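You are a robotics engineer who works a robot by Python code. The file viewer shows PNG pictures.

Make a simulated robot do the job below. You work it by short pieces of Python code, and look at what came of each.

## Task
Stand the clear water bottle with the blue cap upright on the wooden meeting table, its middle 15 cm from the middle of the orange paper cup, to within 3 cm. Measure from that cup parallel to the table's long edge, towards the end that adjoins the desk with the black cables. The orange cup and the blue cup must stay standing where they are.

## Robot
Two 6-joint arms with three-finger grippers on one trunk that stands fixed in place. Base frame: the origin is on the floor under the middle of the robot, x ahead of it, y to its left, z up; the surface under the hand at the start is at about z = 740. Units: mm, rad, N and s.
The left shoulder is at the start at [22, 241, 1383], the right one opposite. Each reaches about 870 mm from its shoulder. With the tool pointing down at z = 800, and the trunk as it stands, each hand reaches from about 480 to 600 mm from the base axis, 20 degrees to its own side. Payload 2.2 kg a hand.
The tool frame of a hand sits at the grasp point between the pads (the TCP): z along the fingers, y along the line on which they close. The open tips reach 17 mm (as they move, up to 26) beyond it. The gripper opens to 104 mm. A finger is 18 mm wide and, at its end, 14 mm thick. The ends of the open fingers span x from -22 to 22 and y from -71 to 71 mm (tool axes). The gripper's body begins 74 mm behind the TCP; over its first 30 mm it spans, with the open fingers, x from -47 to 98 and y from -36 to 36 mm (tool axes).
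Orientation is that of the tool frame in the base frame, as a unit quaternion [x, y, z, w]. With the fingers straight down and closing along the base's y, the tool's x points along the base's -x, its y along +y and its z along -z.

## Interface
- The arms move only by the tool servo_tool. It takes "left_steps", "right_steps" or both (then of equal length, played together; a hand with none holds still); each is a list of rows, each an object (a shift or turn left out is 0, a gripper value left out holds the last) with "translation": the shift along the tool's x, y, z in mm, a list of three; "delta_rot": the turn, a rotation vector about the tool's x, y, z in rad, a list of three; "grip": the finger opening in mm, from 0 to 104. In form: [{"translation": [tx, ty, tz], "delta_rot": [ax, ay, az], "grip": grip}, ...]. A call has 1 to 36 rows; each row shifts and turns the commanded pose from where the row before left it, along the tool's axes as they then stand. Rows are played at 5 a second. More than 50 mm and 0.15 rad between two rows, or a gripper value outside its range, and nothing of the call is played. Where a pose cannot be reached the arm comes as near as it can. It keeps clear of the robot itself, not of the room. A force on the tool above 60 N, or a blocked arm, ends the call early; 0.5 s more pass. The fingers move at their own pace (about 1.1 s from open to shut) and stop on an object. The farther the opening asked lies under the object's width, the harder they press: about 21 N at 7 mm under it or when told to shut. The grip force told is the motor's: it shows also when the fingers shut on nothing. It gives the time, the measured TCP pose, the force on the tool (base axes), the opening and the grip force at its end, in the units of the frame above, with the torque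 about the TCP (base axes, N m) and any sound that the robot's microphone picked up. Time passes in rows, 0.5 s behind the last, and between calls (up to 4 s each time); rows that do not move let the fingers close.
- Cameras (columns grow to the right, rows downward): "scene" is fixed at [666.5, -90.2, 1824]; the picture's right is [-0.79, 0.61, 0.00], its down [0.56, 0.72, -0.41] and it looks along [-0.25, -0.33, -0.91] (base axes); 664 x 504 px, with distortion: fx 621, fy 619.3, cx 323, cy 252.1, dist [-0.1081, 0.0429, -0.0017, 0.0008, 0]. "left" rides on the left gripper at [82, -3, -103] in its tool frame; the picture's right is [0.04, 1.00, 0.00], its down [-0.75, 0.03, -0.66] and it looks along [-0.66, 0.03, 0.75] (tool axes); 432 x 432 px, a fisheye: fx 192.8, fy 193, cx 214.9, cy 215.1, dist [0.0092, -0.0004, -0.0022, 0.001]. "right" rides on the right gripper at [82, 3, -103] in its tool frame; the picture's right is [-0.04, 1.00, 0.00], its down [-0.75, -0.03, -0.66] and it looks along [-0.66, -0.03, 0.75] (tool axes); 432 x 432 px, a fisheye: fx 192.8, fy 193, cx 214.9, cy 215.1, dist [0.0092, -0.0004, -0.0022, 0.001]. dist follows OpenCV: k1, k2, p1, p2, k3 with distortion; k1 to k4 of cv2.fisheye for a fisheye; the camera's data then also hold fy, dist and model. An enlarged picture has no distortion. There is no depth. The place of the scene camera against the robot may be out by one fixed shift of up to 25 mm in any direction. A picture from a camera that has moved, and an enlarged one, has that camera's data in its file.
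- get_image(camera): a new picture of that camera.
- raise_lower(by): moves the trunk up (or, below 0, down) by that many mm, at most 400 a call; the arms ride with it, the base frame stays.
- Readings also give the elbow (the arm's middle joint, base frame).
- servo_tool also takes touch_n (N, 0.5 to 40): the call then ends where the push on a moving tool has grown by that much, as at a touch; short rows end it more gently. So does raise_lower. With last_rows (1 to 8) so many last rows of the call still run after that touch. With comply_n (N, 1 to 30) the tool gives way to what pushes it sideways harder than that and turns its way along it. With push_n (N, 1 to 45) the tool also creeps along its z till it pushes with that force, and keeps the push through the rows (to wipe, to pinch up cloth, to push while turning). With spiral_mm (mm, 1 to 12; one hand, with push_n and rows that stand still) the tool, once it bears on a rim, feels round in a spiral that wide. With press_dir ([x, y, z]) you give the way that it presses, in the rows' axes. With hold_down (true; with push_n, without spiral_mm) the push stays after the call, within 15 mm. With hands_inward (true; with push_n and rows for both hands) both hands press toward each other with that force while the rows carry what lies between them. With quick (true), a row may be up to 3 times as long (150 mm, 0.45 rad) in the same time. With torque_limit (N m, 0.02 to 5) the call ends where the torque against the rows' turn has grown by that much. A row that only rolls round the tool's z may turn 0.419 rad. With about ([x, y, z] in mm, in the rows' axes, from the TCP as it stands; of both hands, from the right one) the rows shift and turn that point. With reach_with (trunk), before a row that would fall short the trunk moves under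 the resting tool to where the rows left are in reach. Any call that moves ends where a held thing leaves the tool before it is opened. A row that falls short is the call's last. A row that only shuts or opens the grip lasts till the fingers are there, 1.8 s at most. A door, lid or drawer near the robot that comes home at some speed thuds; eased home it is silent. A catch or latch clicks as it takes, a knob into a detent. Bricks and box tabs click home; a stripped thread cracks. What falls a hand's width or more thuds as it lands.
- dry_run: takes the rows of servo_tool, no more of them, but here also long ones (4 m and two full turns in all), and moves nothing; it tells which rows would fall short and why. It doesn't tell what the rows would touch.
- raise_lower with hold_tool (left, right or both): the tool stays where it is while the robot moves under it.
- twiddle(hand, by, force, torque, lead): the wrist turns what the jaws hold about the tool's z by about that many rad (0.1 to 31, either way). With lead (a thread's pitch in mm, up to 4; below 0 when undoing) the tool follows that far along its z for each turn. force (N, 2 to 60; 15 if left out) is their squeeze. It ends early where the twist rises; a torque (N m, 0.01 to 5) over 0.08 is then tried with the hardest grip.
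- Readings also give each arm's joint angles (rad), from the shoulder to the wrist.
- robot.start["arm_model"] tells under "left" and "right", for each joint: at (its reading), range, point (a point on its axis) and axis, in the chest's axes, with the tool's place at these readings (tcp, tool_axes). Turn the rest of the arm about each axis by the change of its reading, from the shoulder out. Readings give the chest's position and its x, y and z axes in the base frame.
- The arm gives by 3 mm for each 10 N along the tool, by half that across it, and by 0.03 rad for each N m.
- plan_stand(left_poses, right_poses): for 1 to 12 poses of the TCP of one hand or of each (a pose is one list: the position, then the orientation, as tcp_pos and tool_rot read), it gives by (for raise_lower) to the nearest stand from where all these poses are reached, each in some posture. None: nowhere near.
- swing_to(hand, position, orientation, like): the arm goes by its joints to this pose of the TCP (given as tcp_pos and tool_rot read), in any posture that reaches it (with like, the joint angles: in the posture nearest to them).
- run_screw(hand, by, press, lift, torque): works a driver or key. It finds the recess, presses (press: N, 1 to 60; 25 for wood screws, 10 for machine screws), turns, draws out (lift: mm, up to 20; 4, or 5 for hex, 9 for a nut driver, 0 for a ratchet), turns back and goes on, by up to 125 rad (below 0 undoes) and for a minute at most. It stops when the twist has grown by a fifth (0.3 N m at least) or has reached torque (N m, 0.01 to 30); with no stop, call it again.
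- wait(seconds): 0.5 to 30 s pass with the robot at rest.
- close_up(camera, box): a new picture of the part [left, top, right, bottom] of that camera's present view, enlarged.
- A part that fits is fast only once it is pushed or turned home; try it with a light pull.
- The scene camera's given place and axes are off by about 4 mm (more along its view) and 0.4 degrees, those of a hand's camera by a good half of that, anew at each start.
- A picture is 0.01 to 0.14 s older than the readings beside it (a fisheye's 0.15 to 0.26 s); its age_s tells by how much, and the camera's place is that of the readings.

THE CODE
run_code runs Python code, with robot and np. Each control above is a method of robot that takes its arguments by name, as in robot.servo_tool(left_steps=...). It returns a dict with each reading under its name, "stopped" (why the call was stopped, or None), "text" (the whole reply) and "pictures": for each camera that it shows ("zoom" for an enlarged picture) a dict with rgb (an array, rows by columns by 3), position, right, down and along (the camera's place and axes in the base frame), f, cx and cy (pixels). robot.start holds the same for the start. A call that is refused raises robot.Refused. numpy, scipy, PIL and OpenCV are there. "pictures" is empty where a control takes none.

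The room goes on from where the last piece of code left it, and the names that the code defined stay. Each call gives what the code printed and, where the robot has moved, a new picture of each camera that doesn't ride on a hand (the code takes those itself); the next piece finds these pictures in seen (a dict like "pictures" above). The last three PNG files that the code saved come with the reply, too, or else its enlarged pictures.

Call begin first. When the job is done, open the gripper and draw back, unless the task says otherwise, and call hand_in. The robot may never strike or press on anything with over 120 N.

Request:
begin()

```text
The code runs in /workdir/runs/start0.
time: 0.0
left_tcp_pos: [500.3, 240.7, 977.0]
left_tool_rot: [-0.001, 1.0, 0.0, 0.0]
left_wrist_force: [0.0, -0.1, 0.2]
left_torque: [-0.01, -0.02, 0.0]
left_grip_width: 104.0
left_grip_force: 0.1
left_joint angles: [0.459, 0.0, 0.0, 1.543, 0.0, -1.995, 0.002]
left_elbow: [197.5, 241.0, 1086.4]
right_tcp_pos: [291.3, -389.4, 1044.3]
right_tool_rot: [0.0, 1.0, 0.0, -0.001]
right_wrist_force: [-0.6, 0.0, 1.2]
right_torque: [0.01, 0.01, 0.01]
right_grip_width: 104.0
right_grip_force: 0.1
right_joint angles: [-0.222, 1.18, 0.0, 2.279, 1.126, -1.639, 0.648]
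right_elbow: [24.0, -557.0, 1246.1]
trunk travel left (down, up): [-575.0, 167.0]
chest position: [2.4, 0.8, 1382.4]
chest axes: [[1.0, 0.0, -0.0072], [0.0, 1.0, 0.0001], [0.0072, -0.0001, 1.0]]
at 0 s; pictures: scene
```

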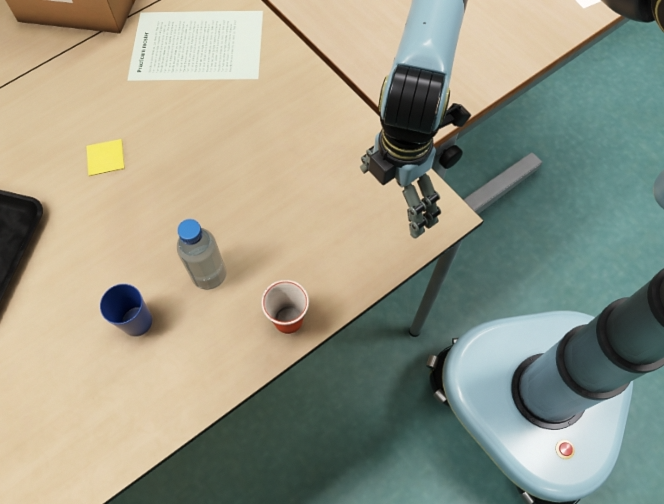

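```python
from PIL import Image
import cv2
print(robot.start.keys())
print(robot.start['arm_model'])
for c in ['left','right','scene']:
    r=robot.get_image(camera=c)
    p=r['pictures'][c]
    print(c,{k:v for k,v in p.items() if k!='rgb'})
    Image.fromarray(p['rgb']).resize((p['rgb'].shape[1]*2,p['rgb'].shape[0]*2),Image.LANCZOS).save(c+'.png')
```

```text
dict_keys(['stopped', 'text', 'time', 'left_tcp_pos', 'left_tool_rot', 'left_wrist_force', 'left_torque', 'left_grip_width', 'left_grip_force', 'left_joint angles', 'left_elbow', 'right_tcp_pos', 'right_tool_rot', 'right_wrist_force', 'right_torque', 'right_grip_width', 'right_grip_force', 'right_joint angles', 'right_elbow', 'trunk travel left (down, up)', 'chest position', 'chest axes', 'pictures', 'arm_model'])
{'left': {'at': [0.45902, -0.00035, 0.0, 1.54252, -0.00035, -1.99456, 0.00157], 'range': [[-1.15192, 2.96706], [-0.40143, 2.56563], [0.0, 0.0], [0.03491, 2.51327], [-2.86234, 2.86234], [-2.00713, 2.00713], [-3.00197, 3.00197]], 'point': [[19.6, 170.4, 0.2], [19.6, 241.4, 0.2], [65.2, 241.3, -92.1], [199.0, 241.2, -293.9], [303.8, 241.2, -279.2], [499.5, 241.2, -189.2], [499.9, 241.2, -244.2]], 'axis': [[0.0, -1.0, 0.0001], [0.8963, 0.0001, 0.4434], [0.0, 0.0, 0.0], [-0.0002, -1.0, 0.0005], [-0.9085, 0.0, -0.4179], [0.0, -1.0, 0.0002], [-0.0074, 0.0002, 1.0]], 'slides': [False, False, False, False, False, False, False], 'tcp': [501.1, 241.1, -401.3], 'tool_axes': [[-1.0, -0.0016, -0.0074], [-0.0016, 1.0, -0.0002], [0.0074, -0.0002, -1.0]]}, 'right': {'at': [-0.22218, 1.18037, 0.0, 2.27905, 1.12609, -1.63956, 0.64717], 'range': [[-1.15192, 2.96706], [-0.40143, 2.56563], [0.0, 0.0], [0.03491, 2.51327], [-2.86234, 2.86234], [-2.00713, 2.00713], [-3.00197, 3.00197]], 'point': [[19.6, -170.0, 0.3], [19.6, -241.0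, 0.3], [11.0, -336.2, -37.9], [20.5, -558.4, -133.8], [118.5, -518.8, -139.2], [289.9, -389.2, -123.2], [290.2, -389.2, -178.2]], 'axis': [[0.0, -1.0, 0.0001], [-0.9755, 0.0, 0.2201], [0.0, 0.0, 0.0], [0.2035, -0.3804, 0.9021], [0.7953, 0.6016, 0.0743], [0.603, -0.7977, 0.0044], [0.0071, -0.0001, -1.0]], 'slides': [False, False, False, False, False, False, False], 'tcp': [291.4, -389.2, -335.3], 'tool_axes': [[-1.0, -0.0001, -0.0071], [-0.0001, 1.0, -0.0001], [0.0071, -0.0001, -1.0]]}}
left {'position': array([ 417.5,  237.7, 1080.8]), 'right': array([-4.150e-02,  9.991e-01, -3.000e-04]), 'down': array([0.7545, 0.0315, 0.6556]), 'along': array([ 0.655 ,  0.027 , -0.7552]), 'f': 192.8, 'cx': 214.9, 'cy': 215.1, 'fy': 193.0, 'dist': array([ 0.0092, -0.0004, -0.0022,  0.001 ]), 'model': 'fisheye', 'age_s': 0.183}
right {'position': array([ 209.9, -385.8, 1147.8]), 'right': array([0.0393, 0.9992, 0.0017]), 'down': array([ 0.7537, -0.0308,  0.6565]), 'along': array([ 0.656 , -0.0246, -0.7543]), 'f': 192.8, 'cx': 214.9, 'cy': 215.1, 'fy': 193.0, 'dist': array([ 0.0092, -0.0004, -0.0022,  0.001 ]), 'model': 'fisheye', 'age_s': 0.167}
scene {'position': array([ 666.5,  -90.2, 1824. ]), 'right': array([-0.7908,  0.6121,  0.    ]), 'down': array([ 0.5576,  0.7203, -0.4126]), 'along': array([-0.2525, -0.3263, -0.9109]), 'f': 621.0, 'cx': 323.0, 'cy': 252.1, 'fy': 619.3, 'dist': array([-0.1081,  0.0429, -0.0017,  0.0008,  0.    ]), 'model': 'radial', 'age_s': 0.032}
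at 0 s; pictures: left.png, right.png, scene.png
```

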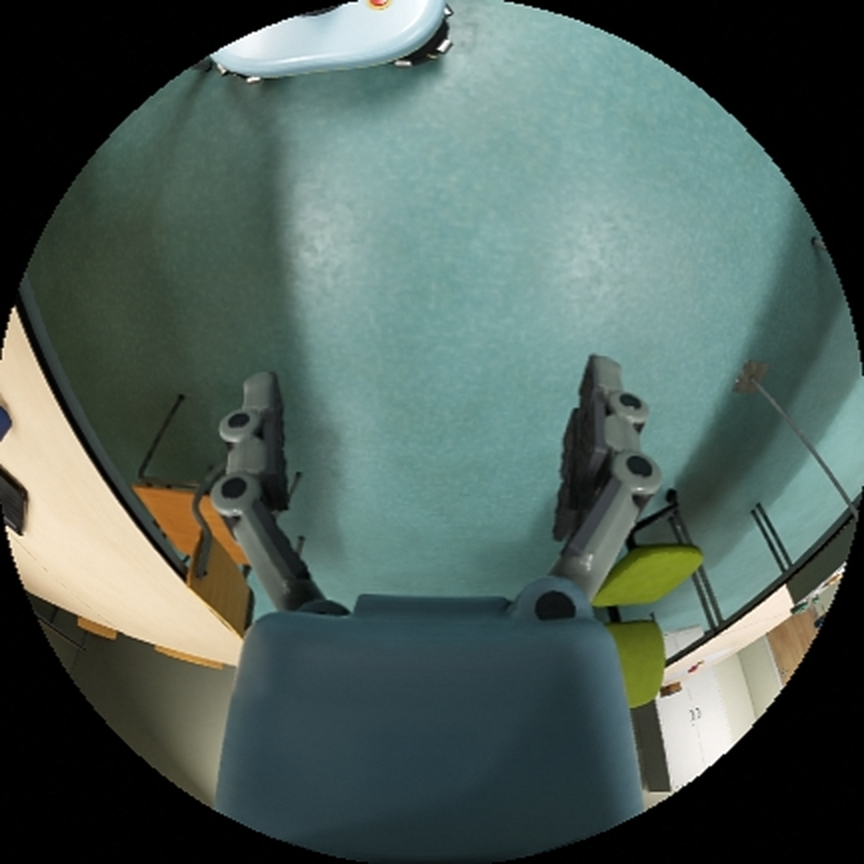

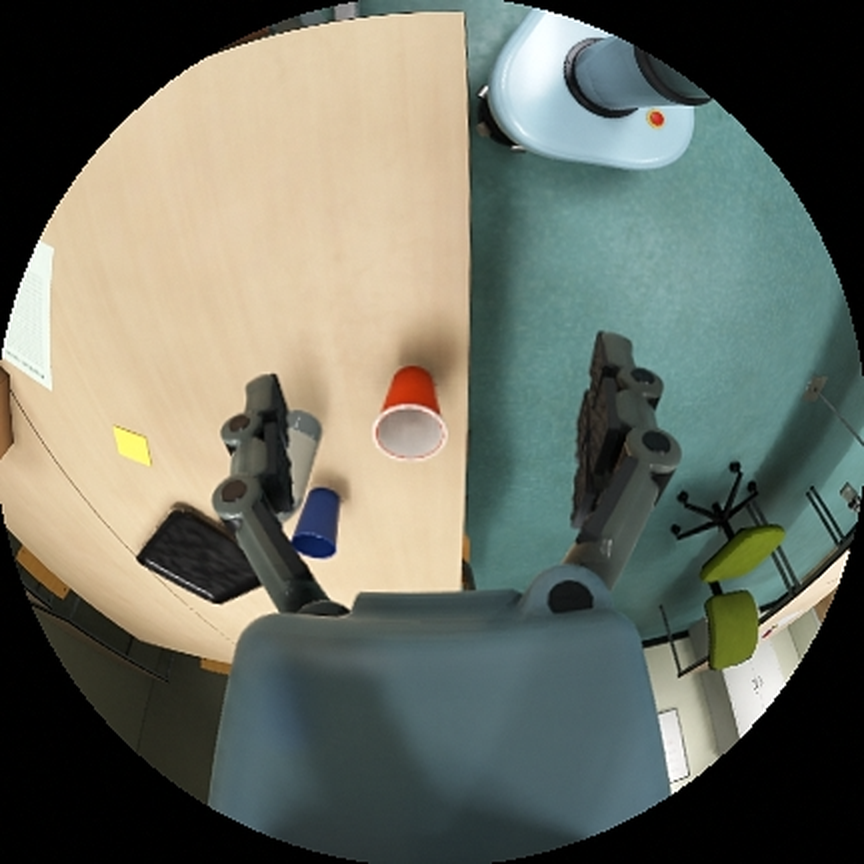

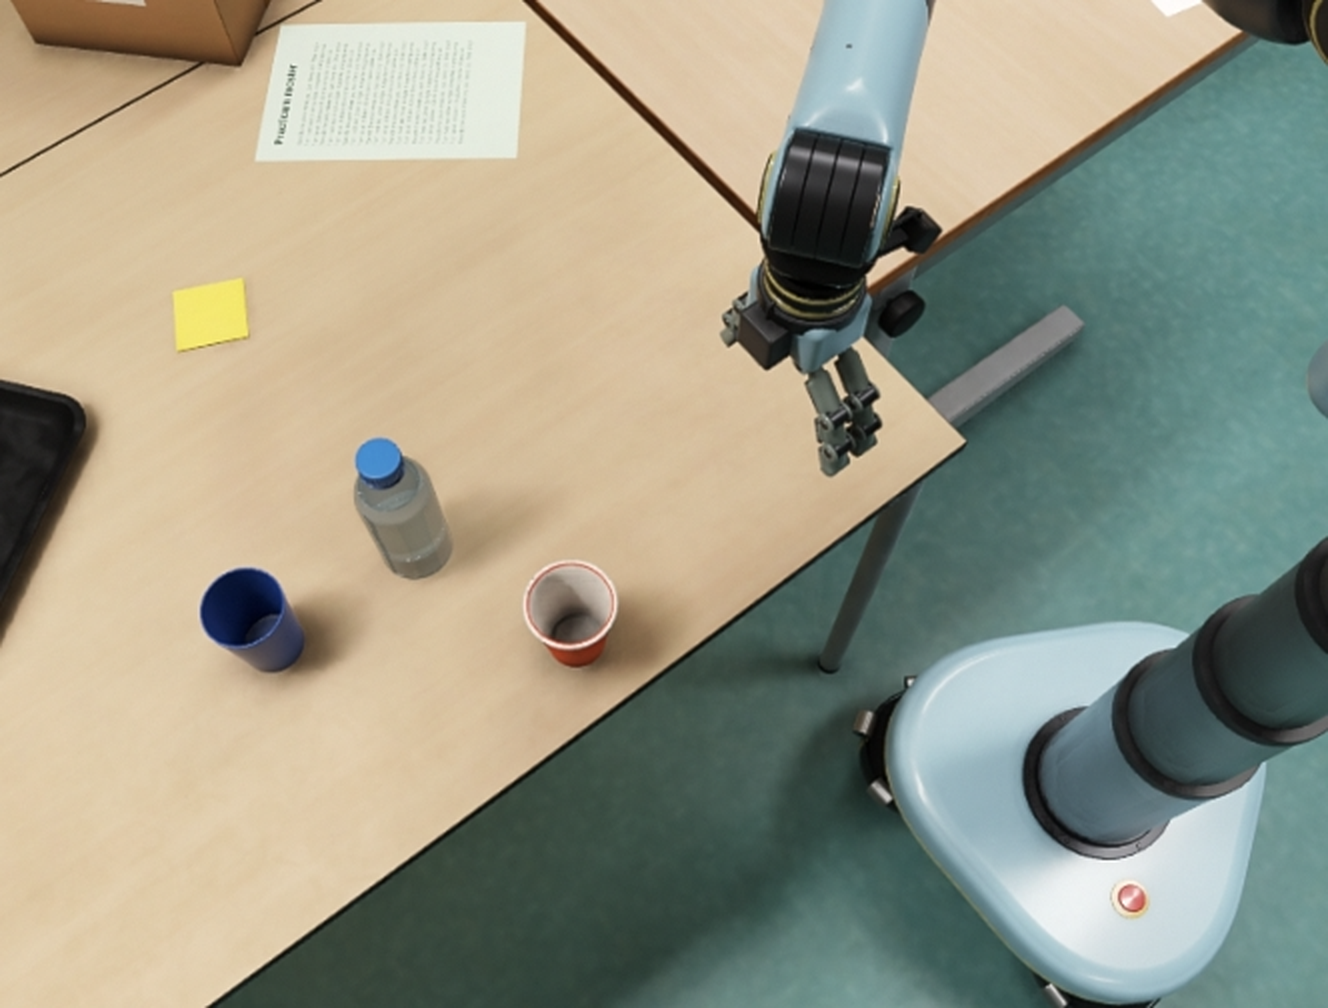

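```python
from scipy.spatial.transform import Rotation as R
def ray(p,u,v):
    m=p.get('model')
    fx=p['f'];fy=p.get('fy',fx)
    K=np.array([[fx,0,p['cx']],[0,fy,p['cy']],[0,0,1.]])
    if m=='fisheye':
        x=(u-p['cx'])/fx;y=(v-p['cy'])/fy
        td=np.hypot(x,y);k=p['dist'];t=td
        for i in range(20):
            t=td/(1+k[0]*t**2+k[1]*t**4+k[2]*t**6+k[3]*t**8)
        s=np.sin(t)/max(td,1e-9)
        d=np.array([x*s,y*s,np.cos(t)])
    elif m=='radial':
        q=cv2.undistortPoints(np.array([[[u,v]]],float),K,np.array(p['dist'],float))[0,0]
        d=np.array([q[0],q[1],1])
    else:
        d=np.array([(u-p['cx'])/fx,(v-p['cy'])/fy,1])
    w=d[0]*np.array(p['right'])+d[1]*np.array(p['down'])+d[2]*np.array(p['along'])
    return w/np.linalg.norm(w)
def onz(p,u,v,z):
    d=ray(p,u,v);o=np.array(p['position'])
    return o+d*(z-o[2])/d[2]
def proj(p,P):
    P=np.atleast_2d(P)-np.array(p['position'])
    c=np.stack([P@np.array(p['right']),P@np.array(p['down']),P@np.array(p['along'])],1)
    fx=p['f'];fy=p.get('fy',fx);m=p.get('model')
    if m=='fisheye':
        r=np.hypot(c[:,0],c[:,1]);t=np.arctan2(r,c[:,2]);k=p['dist']
        td=t*(1+k[0]*t**2+k[1]*t**4+k[2]*t**6+k[3]*t**8)
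        x=c[:,0]/r*td;y=c[:,1]/r*td
    else:
        x=c[:,0]/c[:,2];y=c[:,1]/c[:,2]
        if m=='radial':
            k1,k2,p1,p2,k3=p['dist'];r2=x*x+y*y;g=1+k1*r2+k2*r2**2+k3*r2**3
            x,y=x*g+2*p1*x*y+p2*(r2+2*x*x),y*g+p1*(r2+2*y*y)+2*p2*x*y
    return np.stack([fx*x+p['cx'],fy*y+p['cy']],1)
S0=robot.get_image(camera='scene')['pictures']['scene']
R0=robot.get_image(camera='right')['pictures']['right']
for n,(u,v),z in [('corner',(482.5,222),740),('edge',(105,503),740),('edge2',(290,368),740),('endedge',(262,0),740),('orange base',(288,320),740),('bottle base',(209,274),740),('blue base',(135,319),740),('cap',(189.5,230),920),('rim',(285,302),850)]:
    print(n,onz(S0,u,v,z).round(1))
for n,(u,v),z in [('corner',(232,6.5),740),('edge',(234,150),740),('edge2',(231,290),740),('orange base',(206,195),740),('rim',(205,216),850)]:
    print(n,onz(R0,u,v,z).round(1))
z=robot.close_up(camera='scene',box=[80,190,340,370])['pictures']['zoom'];Image.fromarray(z['rgb']).save('a.png');print({k:v for k,v in z.items() if k!='rgb'},z['rgb'].shape);Z0=z
z=robot.close_up(camera='scene',box=[380,0,664,200])['pictures']['zoom'];Image.fromarray(z['rgb']).save('b.png')
z=robot.close_up(camera='right',box=[80,0,260,80])['pictures']['zoom'];Image.fromarray(z['rgb']).save('c.png')
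```

```text
corner [  77.3 -337.5  740. ]
edge [ 934.3 -336.9  740. ]
edge2 [ 551.  -335.3  740. ]
endedge [   74.7 -1094.3   740. ]
orange base [ 500.4 -409.6  740. ]
bottle base [ 564.8 -574.5  740. ]
blue base [ 724.2 -583.4  740. ]
cap [ 564.1 -578.8  920. ]
rim [ 502.5 -405.5  850. ]
corner [  58.8 -347.7  740. ]
edge [ 373.5 -348.8  740. ]
edge2 [1022.8 -343.2  740. ]
orange base [ 495.  -419.3  740. ]
rim [ 470.5 -416.   850. ]
{'position': array([ 666.5,  -90.2, 1824. ]), 'right': array([-0.7908,  0.6121,  0.    ]), 'down': array([ 0.5576,  0.7203, -0.4126]), 'along': array([-0.2525, -0.3263, -0.9109]), 'f': 1553.9, 'cx': 621.2, 'cy': 179.8, 'age_s': 0.032} (504, 664, 3)
at 0 s; pictures: a.png, b.png, c.png
```

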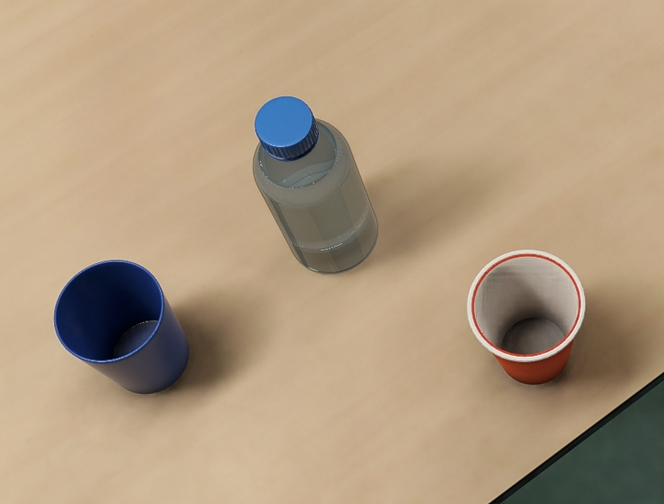

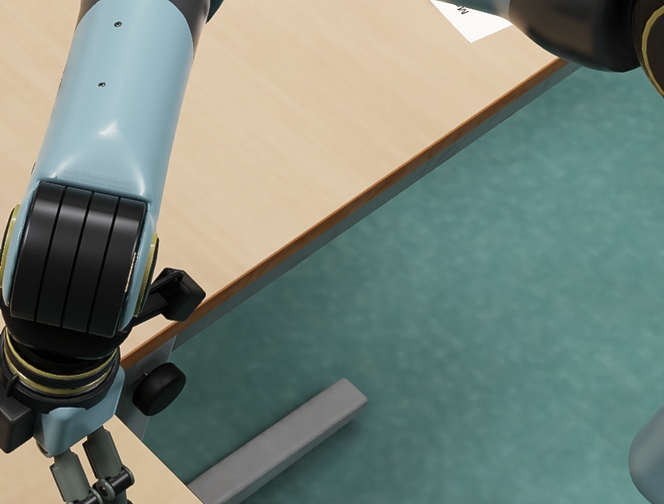

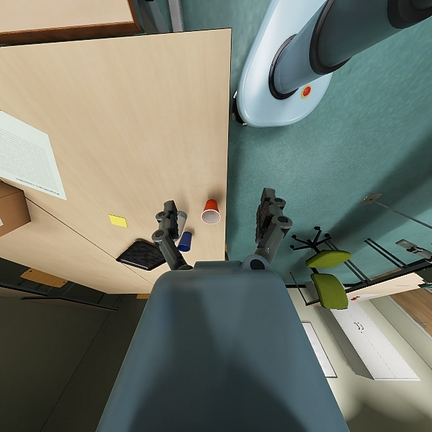

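```python
state=dict(robot.start)
def upd(r):
    for k,v in r.items():
        if k.startswith('left_') or k.startswith('right_') or k.startswith('chest') or k.startswith('trunk'): state[k]=v
    return r
def pose(h='right'):
    return np.array(state[h+'_tcp_pos'],float),R.from_quat(state[h+'_tool_rot'])
def mkrows(p0,r0,p1,r1,step=30,ast=0.12,grip=None,nmin=1):
    p1=np.array(p1,float)
    rv=(r0.inv()*r1).as_rotvec()
    n=int(max(nmin,np.ceil(np.linalg.norm(p1-p0)/step),np.ceil(np.linalg.norm(rv)/ast)))
    rows=[]
    for i in range(n):
        ri=r0*R.from_rotvec(rv*i/n)
        row={'translation':[float(a) for a in ri.inv().apply((p1-p0)/n)],'delta_rot':[float(a) for a in rv/n]}
        if grip is not None: row['grip']=grip
        rows.append(row)
    return rows
def show(r,h='right'):
    print('stopped',r.get('stopped'),'|',{k:r[k] for k in r if k.startswith(h+'_')})
def go(p1,r1=None,h='right',step=30,ast=0.12,grip=None,dry=False,**kw):
    p0,r0=pose(h)
    if r1 is None:r1=r0
    rows=mkrows(p0,r0,p1,r1,step,ast,grip)
    if dry:
        r=robot.dry_run(**{h+'_steps':rows});print(r['text']);return r
    r=upd(robot.servo_tool(**{h+'_steps':rows},**kw));show(r,h);return r
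def tool(zdir,xdir):
    z=np.array(zdir,float);z/=np.linalg.norm(z);x=np.array(xdir,float);x-=z*(x@z);x/=np.linalg.norm(x)
    return R.from_matrix(np.stack([x,np.cross(z,x),z],1))
def snap(c,name=None,s=2):
    p=robot.get_image(camera=c)['pictures'][c]
    Image.fromarray(p['rgb']).resize((p['rgb'].shape[1]*s,p['rgb'].shape[0]*s),Image.LANCZOS).save((name or c)+'.png')
    return p
go([291,-389,1100],tool([0,0,-1],[0.7,0.7,0]),dry=True)
go([291,-389,1100],tool([-0.3,-0.3,-1],[0.7,0.7,0]),dry=True)
```

```text
right hand would fall short: row 17 (row 17: the arm can't take that pose from this posture; short by 4.0 mm and 0.122 rad; the last pose is in reach with the trunk moved by 50.0 mm; with reach_with the robot looks for a place from which the rows are in reach)
right hand would fall short: row 8, 9, 10, 11, 12, 13, 14, 15, 16, 17, 18, 19, 20 (row 8: joint 5 at its end (1 is at the shoulder); short by 2.0 mm and 0.052 rad; the last pose is in reach with the trunk moved by -50.0 mm; with reach_with the robot looks for a place from which the rows are in reach)
at 0 s; pictures: scene
```

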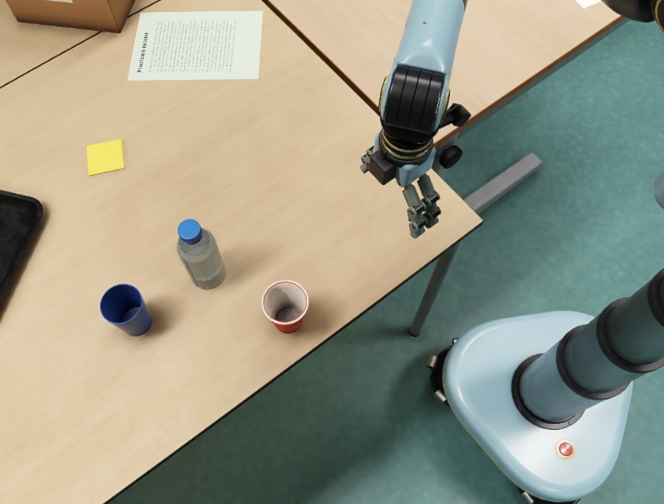

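```python
a=np.radians(65)
rr=tool([0,0,-1],[np.cos(a),np.sin(a),0])
d=go([291,-389,1060],rr,dry=True)
if 'short' not in d['text']:
    go([291,-389,1060],rr)
    R1=snap('right')
    z=robot.close_up(camera='right',box=[0,0,432,432])['pictures']['zoom'];Image.fromarray(z['rgb']).resize((864,864),Image.LANCZOS).save('c.png')
```

```text
every row is in reach
stopped None | {'right_tcp_pos': [291.8, -390.7, 1060.2], 'right_tool_rot': [0.843, 0.537, 0.0, -0.001], 'right_wrist_force': [0.6, 1.2, -0.3], 'right_torque': [0.0, 0.03, 0.01], 'right_grip_width': 104.0, 'right_grip_force': 0.1, 'right_joint angles': [-0.218, 1.271, 0.0, 2.295, 1.199, -1.592, 2.693], 'right_elbow': [31.4, -568.7, 1277.9]}
at 4 s; pictures: scene, right.png, c.png
```

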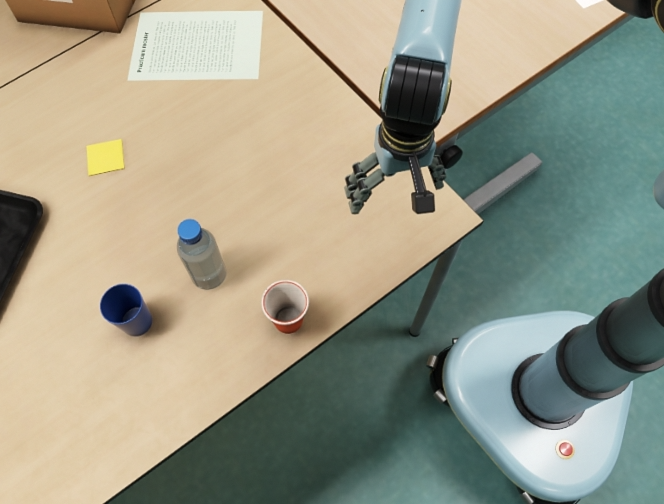

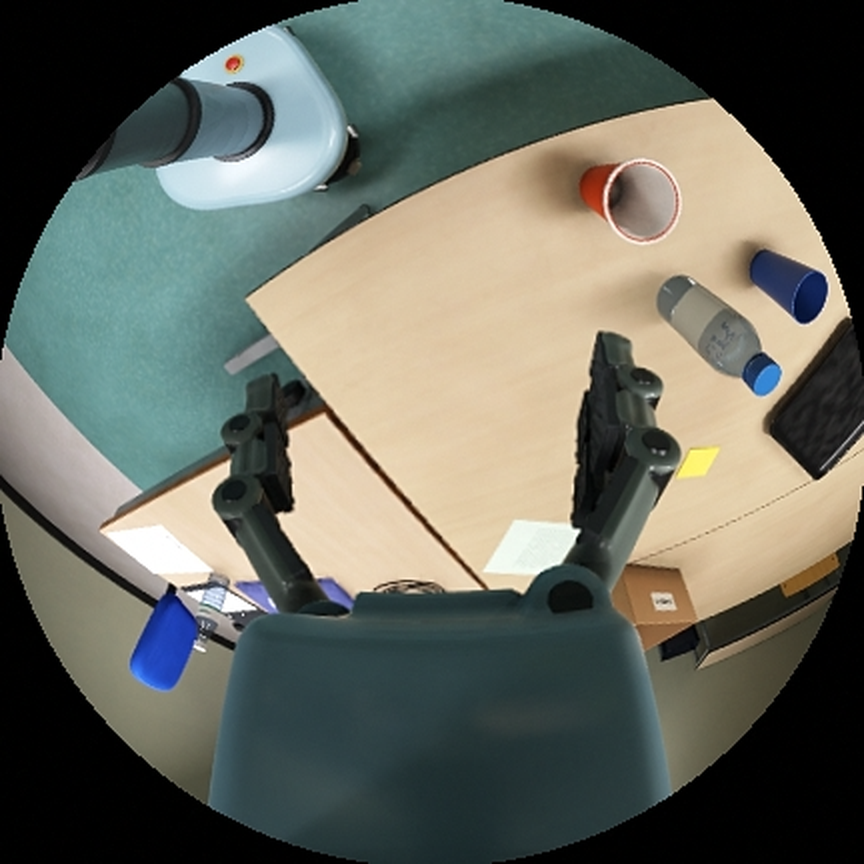

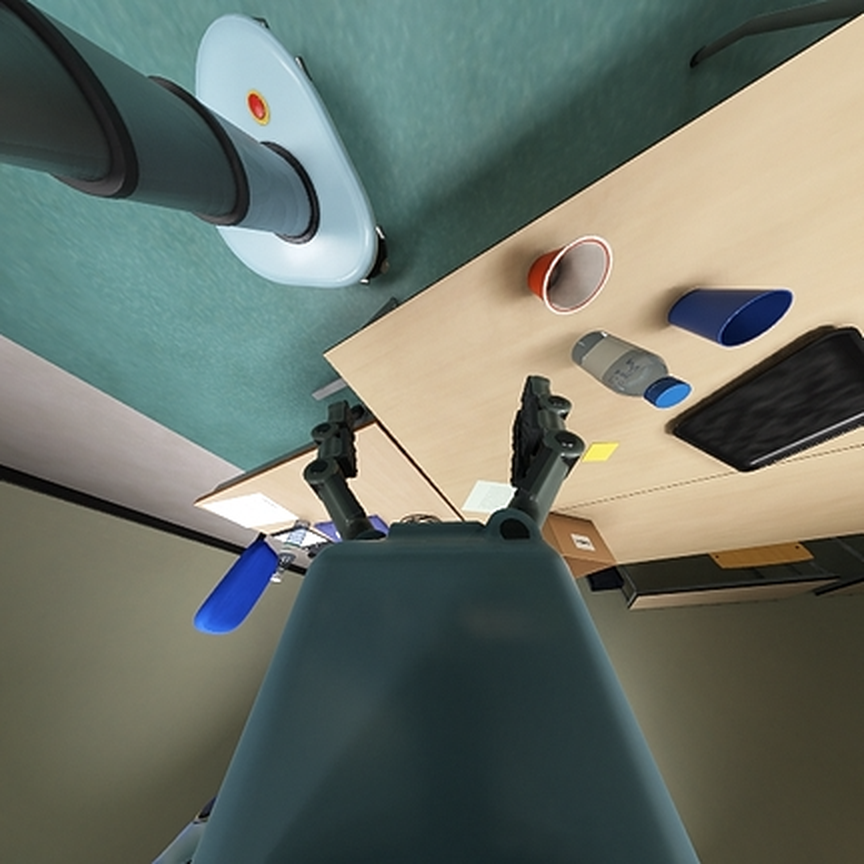

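```python
p0,r0=pose()
rr2=r0*R.from_rotvec([0,-0.25,0])
print(rr2.as_matrix().round(2))
d=go([291,-420,1075],rr2,dry=True)
if 'short' not in d['text']:
    go([291,-420,1075],rr2)
    R2=snap('right')
    z=robot.close_up(camera='right',box=[130,200,290,320])['pictures']['zoom'];Image.fromarray(z['rgb']).resize((864,864),Image.LANCZOS).save('c.png')
```

```text
[[ 0.41  0.91 -0.11]
 [ 0.88 -0.42 -0.22]
 [-0.25 -0.   -0.97]]
right hand would fall short: row 3 (row 3: joint 5 at its end (1 is at the shoulder); short by 7.0 mm and 0.07 rad; another posture of the arm reaches the last pose; with reach_with the robot looks for a place from which the rows are in reach)
at 4 s; pictures: scene
```

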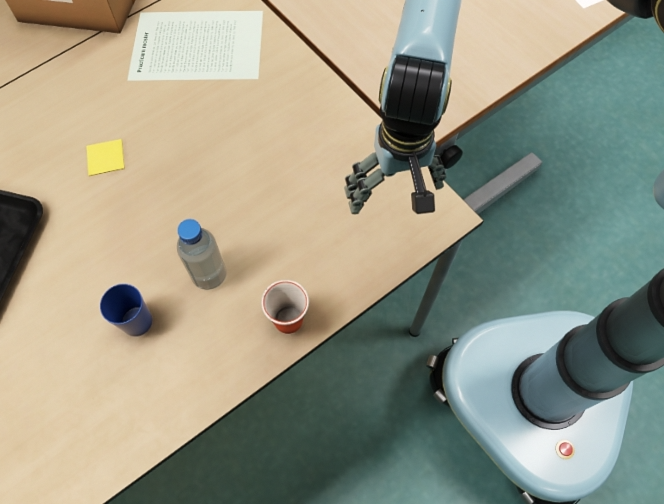

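```python
p0,r0=pose()
for P,t in [([291,-470,1075],-0.25),([291,-470,1075],-0.15),([291,-420,1075],-0.12)]:
    rr2=r0*R.from_rotvec([0,t,0])
    d=go(P,rr2,dry=True)
    if 'short' not in d['text']:
        go(P,rr2)
        R2=snap('right')
        z=robot.close_up(camera='right',box=[130,200,290,320])['pictures']['zoom'];Image.fromarray(z['rgb']).resize((864,864),Image.LANCZOS).save('c.png')
        break
```

```text
every row is in reach
stopped None | {'right_tcp_pos': [291.6, -469.6, 1075.1], 'right_tool_rot': [0.838, 0.532, -0.103, 0.065], 'right_wrist_force': [-0.6, -0.2, -0.2], 'right_torque': [0.06, 0.03, 0.02], 'right_grip_width': 104.0, 'right_grip_force': 0.0, 'right_joint angles': [-0.222, 1.393, 0.0, 2.189, 1.173, -1.698, 2.615], 'right_elbow': [40.0, -579.3, 1318.6]}
at 5 s; pictures: scene, right.png, c.png
```

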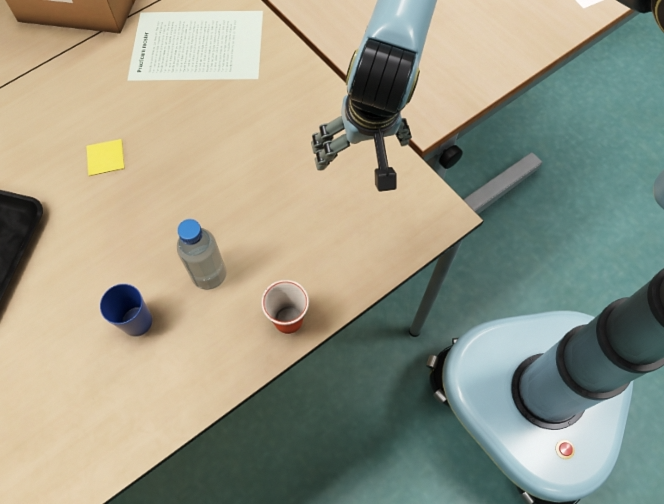

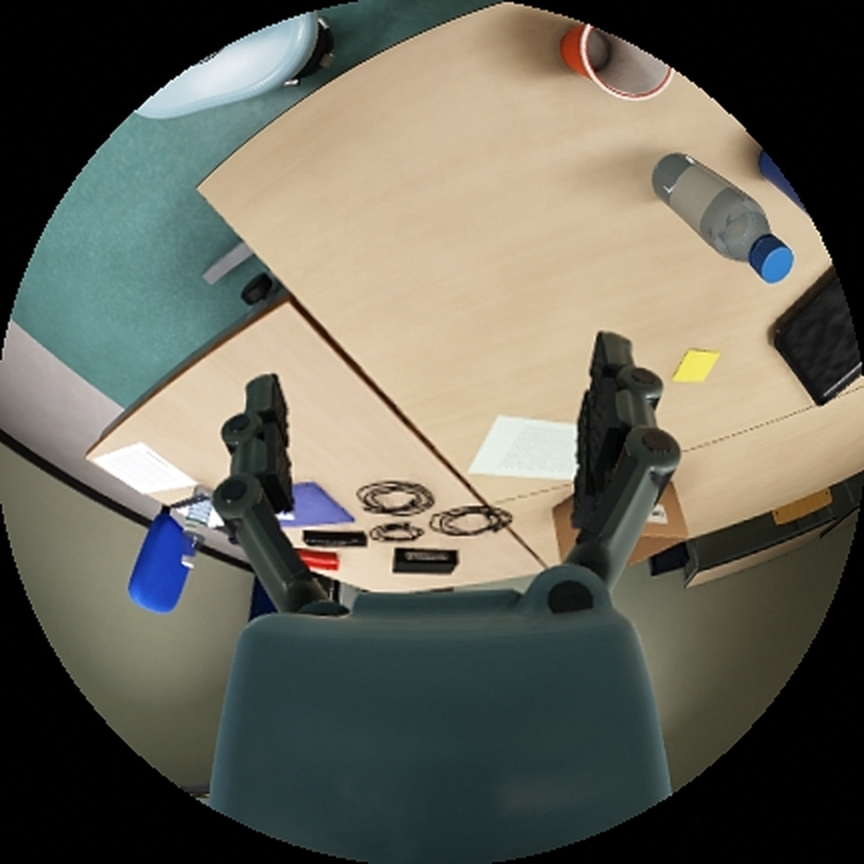

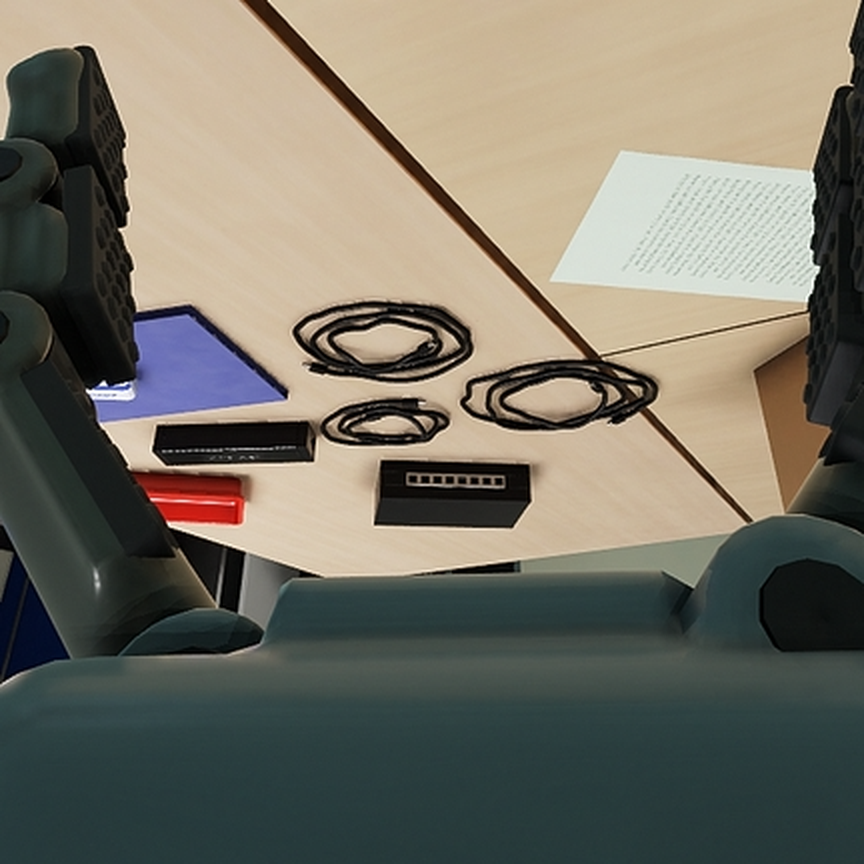

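```python
def tri(obs):
    A=np.zeros((3,3));b=np.zeros(3)
    for p,u,v in obs:
        d=ray(p,u,v);M=np.eye(3)-np.outer(d,d);A+=M;b+=M@np.array(p['position'])
    X=np.linalg.solve(A,b)
    return X.round(1),[ (proj(p,X)[0]-[u,v]).round(1) for p,u,v in obs]
h=lambda p,u,v:(p,u/2-.25,v/2-.25)
print('corner',tri([h(R0,464,13),h(R1,247,298),h(R2,197,188)]))
print('cap',tri([h(R1,766,377),h(R2,776,262)]))
print('cap+scene',tri([h(R1,766,377),h(R2,776,262),(Z0,283.5,122)]))
print('rim',tri([h(R0,410,432),h(R1,643,201)]))
print('note',tri([h(R0,132,445),h(R1,699,462),h(R2,697,365)]), onz(S0,105,157,740))
def crop(p,box,s,name):
    im=Image.fromarray(p['rgb']).crop(box);im.resize((im.width*s,im.height*s),Image.BICUBIC).save(name)
crop(R1,(280,70,420,210),7,'a.png')
crop(R2,(310,60,420,170),8,'b.png')
crop(R0,(130,170,240,280),8,'c.png')
```

```text
corner (array([  57.9, -348.8,  739. ]), [array([-0.4,  0. ]), array([-0.5,  0.7]), array([ 0.3, -1. ])])
cap (array([ 546.8, -581. ,  932.5]), [array([-0.2, -0. ]), array([0.2, 0.1])])
cap+scene (array([ 560.2, -590.8,  917.7]), [array([-0. , -2.7]), array([ 0.4, -1.6]), array([ -2.5, -12.4])])
rim (array([ 488.7, -420.1,  830.1]), [array([-0.7,  0.6]), array([-0.8, -0.7])])
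note (array([ 581.7, -952.4,  736.2]), [array([-0.2,  0.3]), array([-0.2, -0.4]), array([-0. ,  0.2])]) [ 593.18084868 -931.08716215  740.        ]
at 5 s; pictures: a.png, b.png, c.png
```

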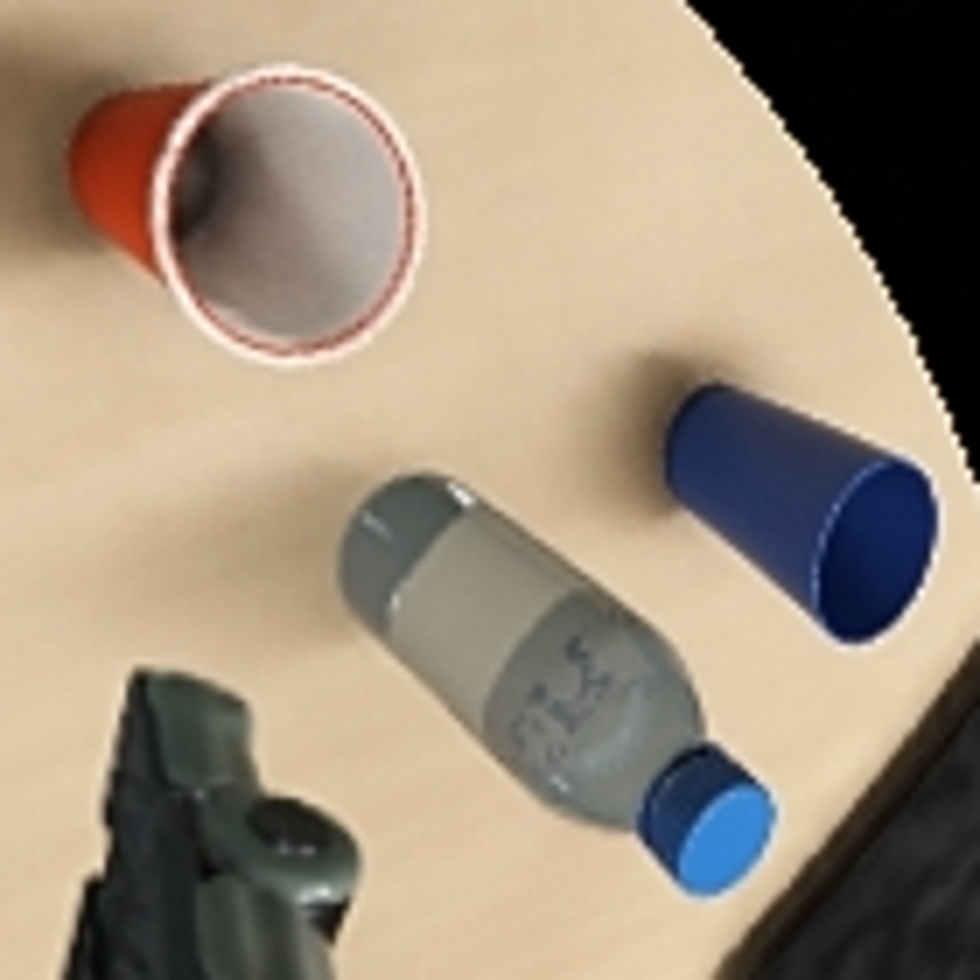

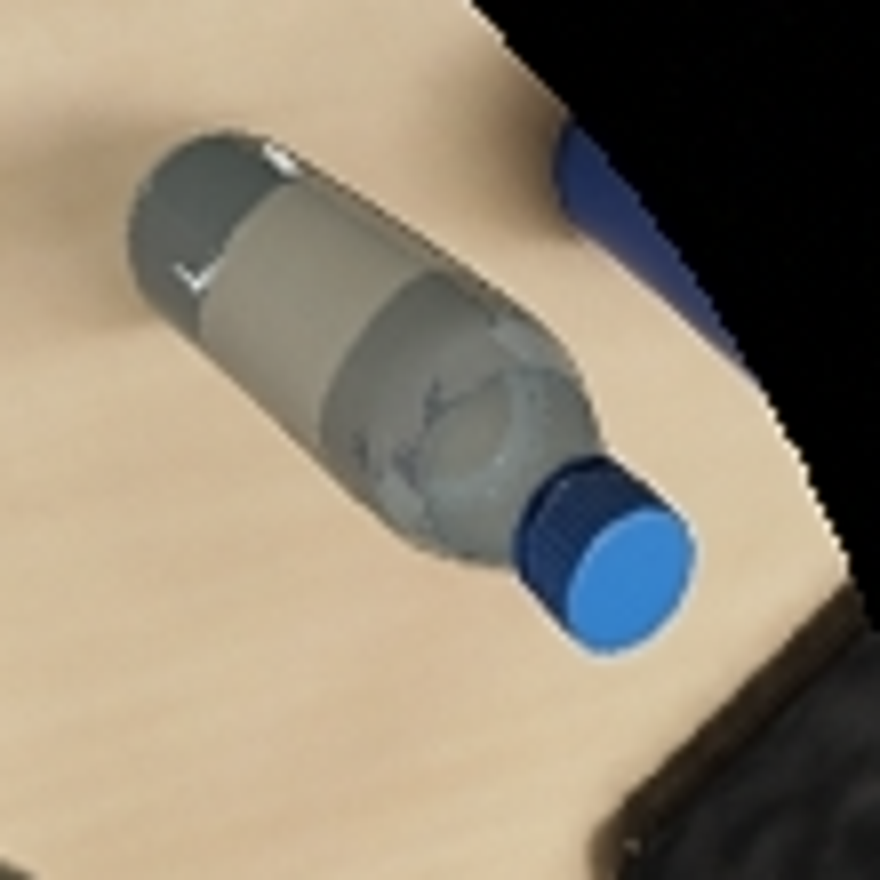

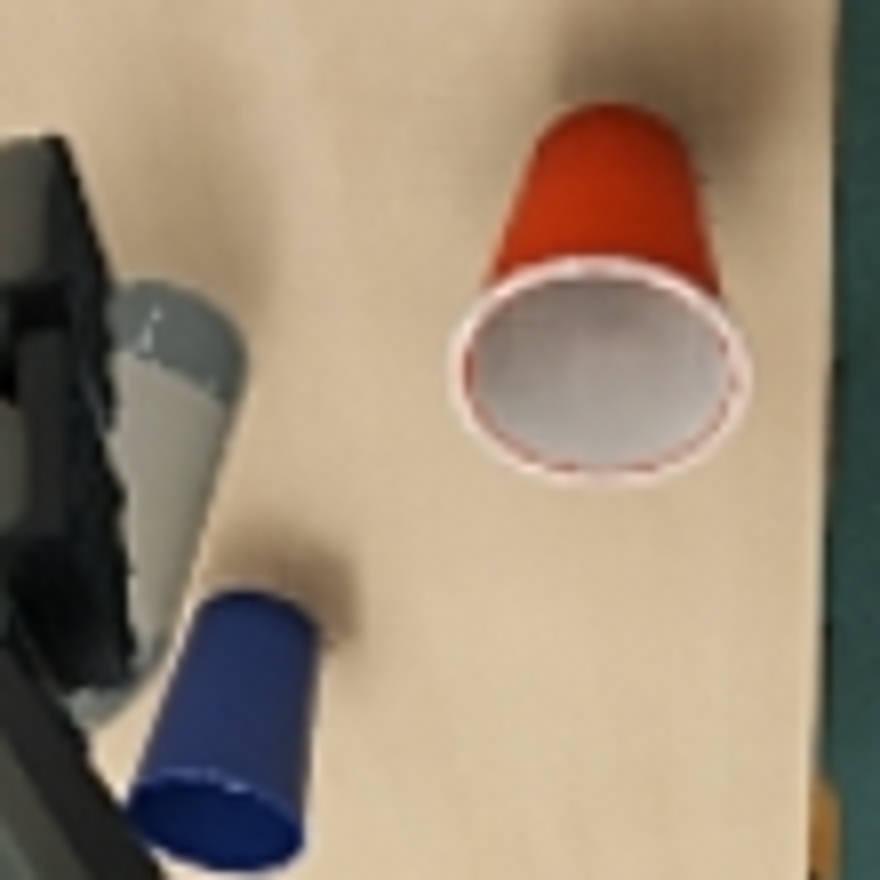

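```python
def ori(head,tilt):
    a=np.radians(head);t=np.radians(tilt);hh=np.array([np.cos(a),np.sin(a),0]);up=np.array([0,0,1.])
    return tool(np.sin(t)*hh-np.cos(t)*up,-np.cos(t)*hh-np.sin(t)*up)
P=[430,-510,1040];rr=ori(-15,10)
d=go(P,rr,dry=True)
if 'short' not in d['text']:
    go(P,rr)
    robot.wait(seconds=0.5)
    R3=snap('right')
```

```text
every row is in reach
stopped None | {'right_tcp_pos': [428.1, -509.2, 1040.1], 'right_tool_rot': [0.126, 0.988, -0.013, 0.086], 'right_wrist_force': [0.3, 0.0, -0.1], 'right_torque': [-0.01, 0.02, 0.02], 'right_grip_width': 104.0, 'right_grip_force': 0.1, 'right_joint angles': [0.152, 0.946, 0.0, 1.747, 0.902, -1.658, 0.391], 'right_elbow': [78.7, -521.2, 1191.5]}
at 9 s; pictures: scene, right.png
```

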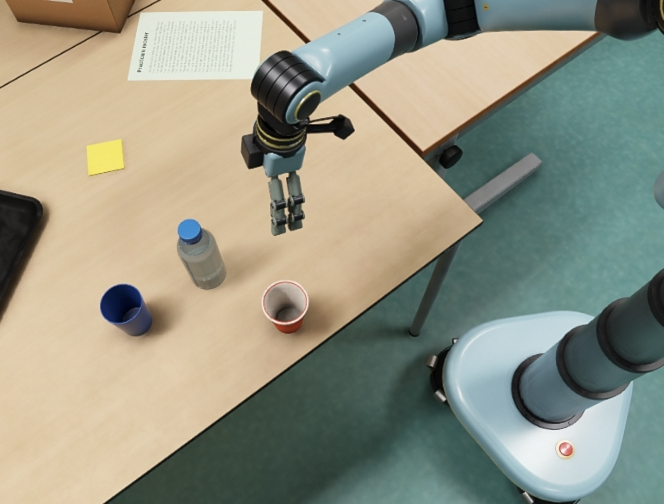

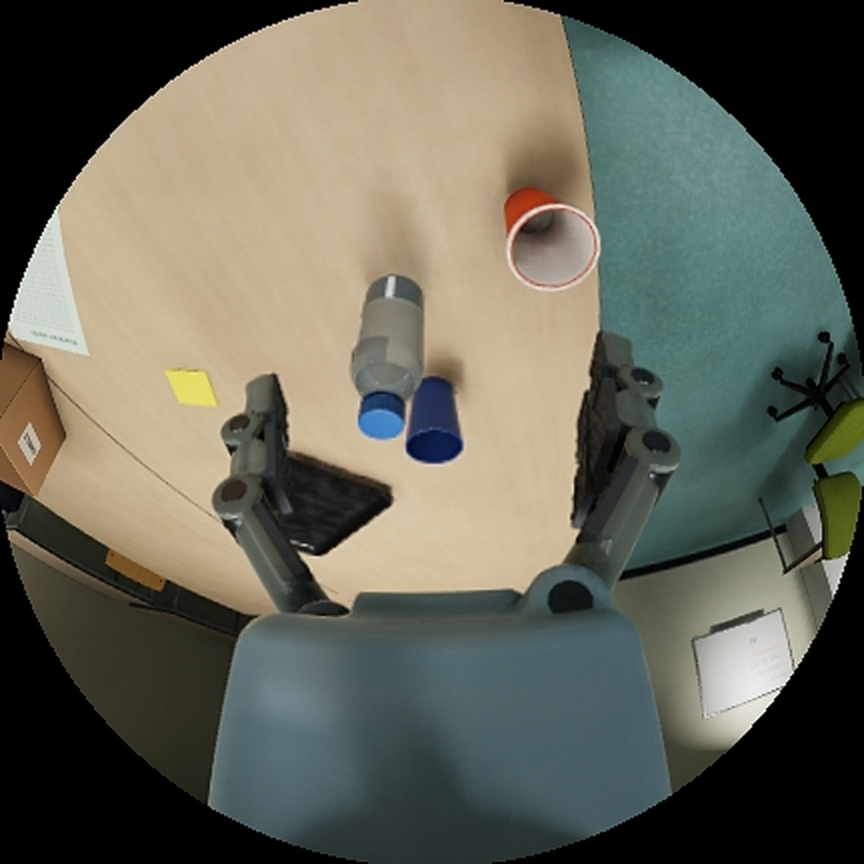

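```python
print('cap',tri([(R1,383.5,189.2),(R2,388.4,132.1),h(R3,381,423)]))
print('rim',tri([(R0,130+600/8-.5,170+372/8-.5),(R1,280+289/7-.5,70+215/7-.5),h(R3,553,247)]))
print('bluerim',tri([(R0,130+216/8-.5,170+820/8-.5),(R1,280+875/7-.5,70+552/7-.5),h(R3,434,445)]))
def circ(c,r,z,n=60):
    t=np.linspace(0,2*np.pi,n);return np.stack([c[0]+r*np.cos(t),c[1]+r*np.sin(t),np.full(n,z)],1)
def overlay(p,cs,box,s,name):
    im=Image.fromarray(p['rgb']).crop(box);im=np.array(im.resize((im.width*s,im.height*s),Image.BICUBIC))
    for c in cs:
        q=(proj(p,c)+.5-np.array(box[:2]))*s
        cv2.polylines(im,[q.round().astype(np.int32)],False,(0,255,0),1,cv2.LINE_AA)
    Image.fromarray(im).save(name)
cap=tri([(R1,383.5,189.2),(R2,388.4,132.1),h(R3,381,423)])[0]
rim=tri([(R0,130+600/8-.5,170+372/8-.5),(R1,280+289/7-.5,70+215/7-.5),h(R3,553,247)])[0]
cs=[circ(cap,16,cap[2]),circ(cap,30,740),circ(cap,30,860),circ(rim,40,rim[2]),circ(rim,27,740)]
overlay(R3,cs,(160,80,310,240),6,'a.png');overlay(R1,cs,(280,70,420,210),7,'b.png')
```

```text
cap (array([ 549.1, -584.6,  931.8]), [array([-0.4, -0.1]), array([ 0.1, -0. ]), array([-0. ,  0.4])])
rim (array([ 484.9, -418.8,  835.3]), [array([-0.1,  0.5]), array([-0.9, -0.3]), array([-0.3,  0.3])])
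bluerim (array([ 706.7, -586.8,  839.6]), [array([-0.2,  0.6]), array([-0.5, -0.6]), array([-0.3, -0. ])])
at 9 s; pictures: a.png, b.png
```

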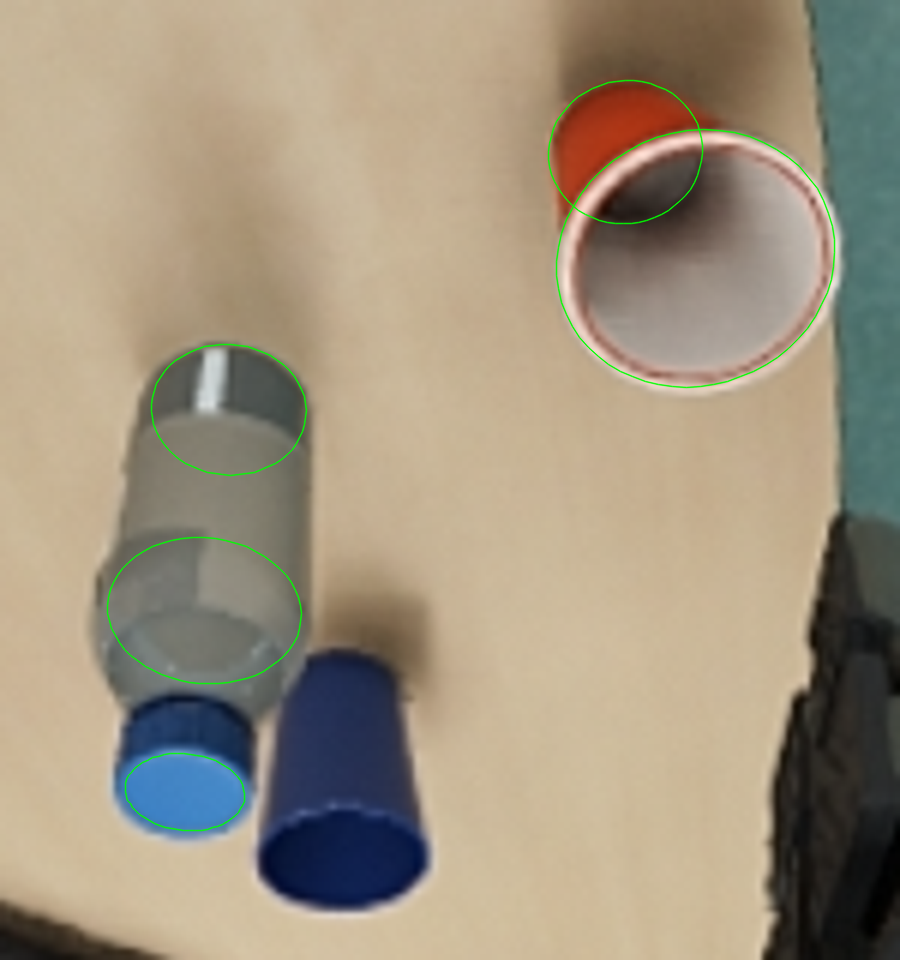

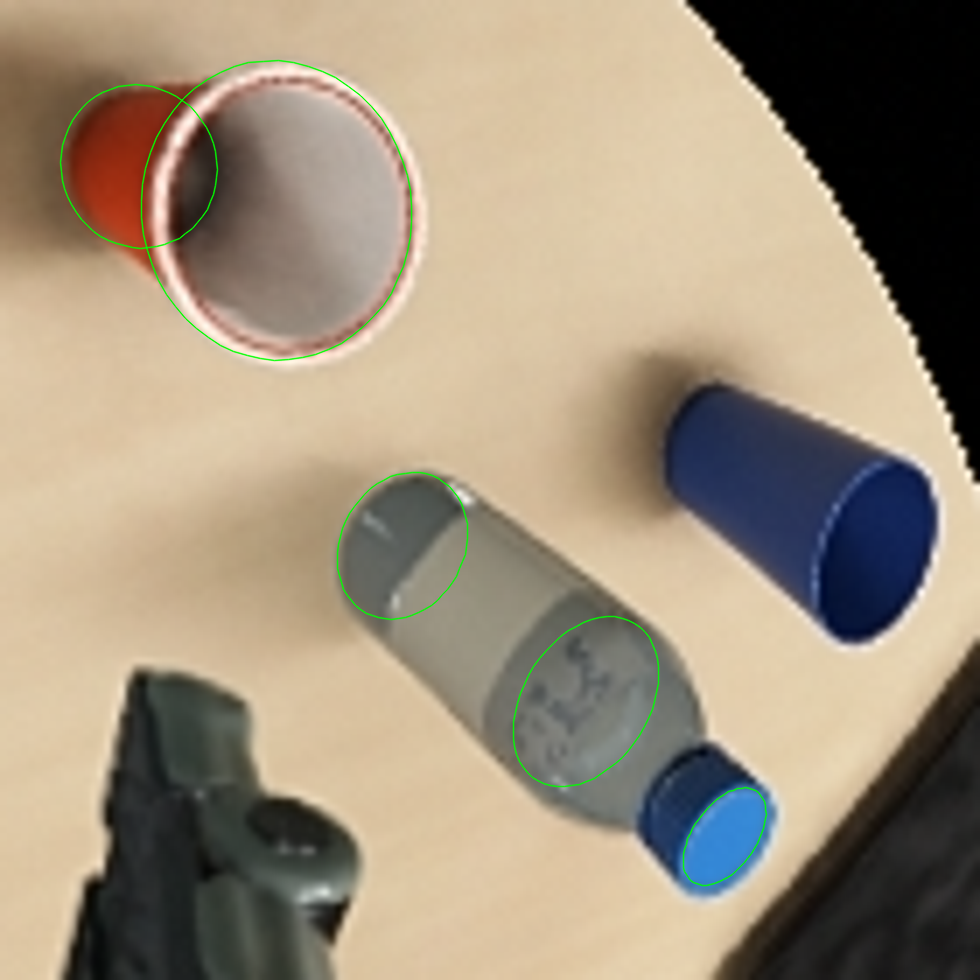

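```python
B=np.array([549,-585,845.]);T=np.array([336,-419,845.])
def dryseq(seq):
    p,r=pose();rows=[];marks=[]
    for P,rr in seq:
        rows+=mkrows(p,r,P,rr,step=70,ast=0.3);p=np.array(P,float);r=rr;marks.append(len(rows))
    print(marks,robot.dry_run(right_steps=rows)['text'])
up=np.array([0,0,1.])
for hg,ht,tl in [(-15,-15,60),(-20,-35,60),(-20,-20,65)]:
    rg=ori(hg,tl);rt=ori(ht,tl);zg=rg.apply([0,0,1]);zt=rt.apply([0,0,1])
    dryseq([(B-130*zg,rg),(B,rg),(B+110*up,rg),([380,-540,955],rt),(T+110*up,rt),(T,rt),(T-110*zt,rt),(T-110*zt+100*up,rt)])
```

```text
[3, 5, 7, 10, 12, 14, 16, 18] every row is in reach
[3, 5, 7, 10, 12, 14, 16, 18] every row is in reach
[4, 6, 8, 11, 13, 15, 17, 19] every row is in reach
at 9 s; pictures: scene
```

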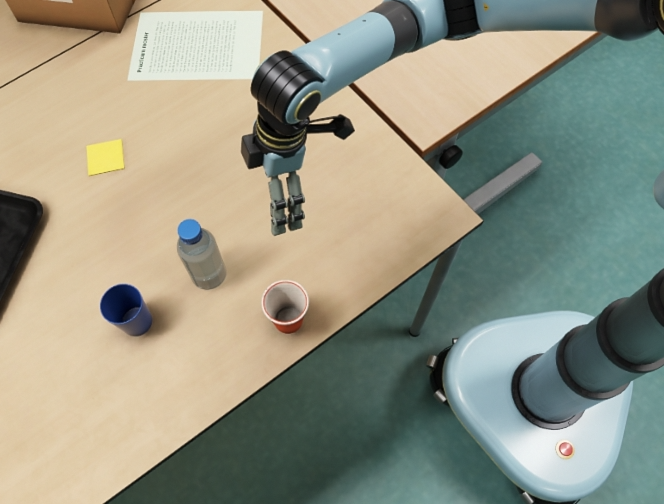

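```python
rg=ori(-18,62);zg=rg.apply([0,0,1])
go(B-130*zg,rg,step=20,ast=0.08)
upd(robot.wait(seconds=0.5))
R4=snap('right')
cs=[circ(cap,18.5,cap[2]),circ(cap,31,740),circ(cap,33,860),circ(rim,41,rim[2]),circ(rim,27,740)]
overlay(R4,cs,(0,0,432,432),2,'right.png')
```

```text
stopped None | {'right_tcp_pos': [441.6, -548.6, 905.8], 'right_tool_rot': [0.135, 0.847, -0.081, 0.509], 'right_wrist_force': [0.0, -0.5, 0.0], 'right_torque': [0.01, 0.03, 0.04], 'right_grip_width': 104.0, 'right_grip_force': 0.1, 'right_joint angles': [-0.311, 0.723, 0.0, 1.56, -0.264, -0.326, 1.112], 'right_elbow': [-28.0, -467.9, 1131.4]}
at 12 s; pictures: scene, right.png
```

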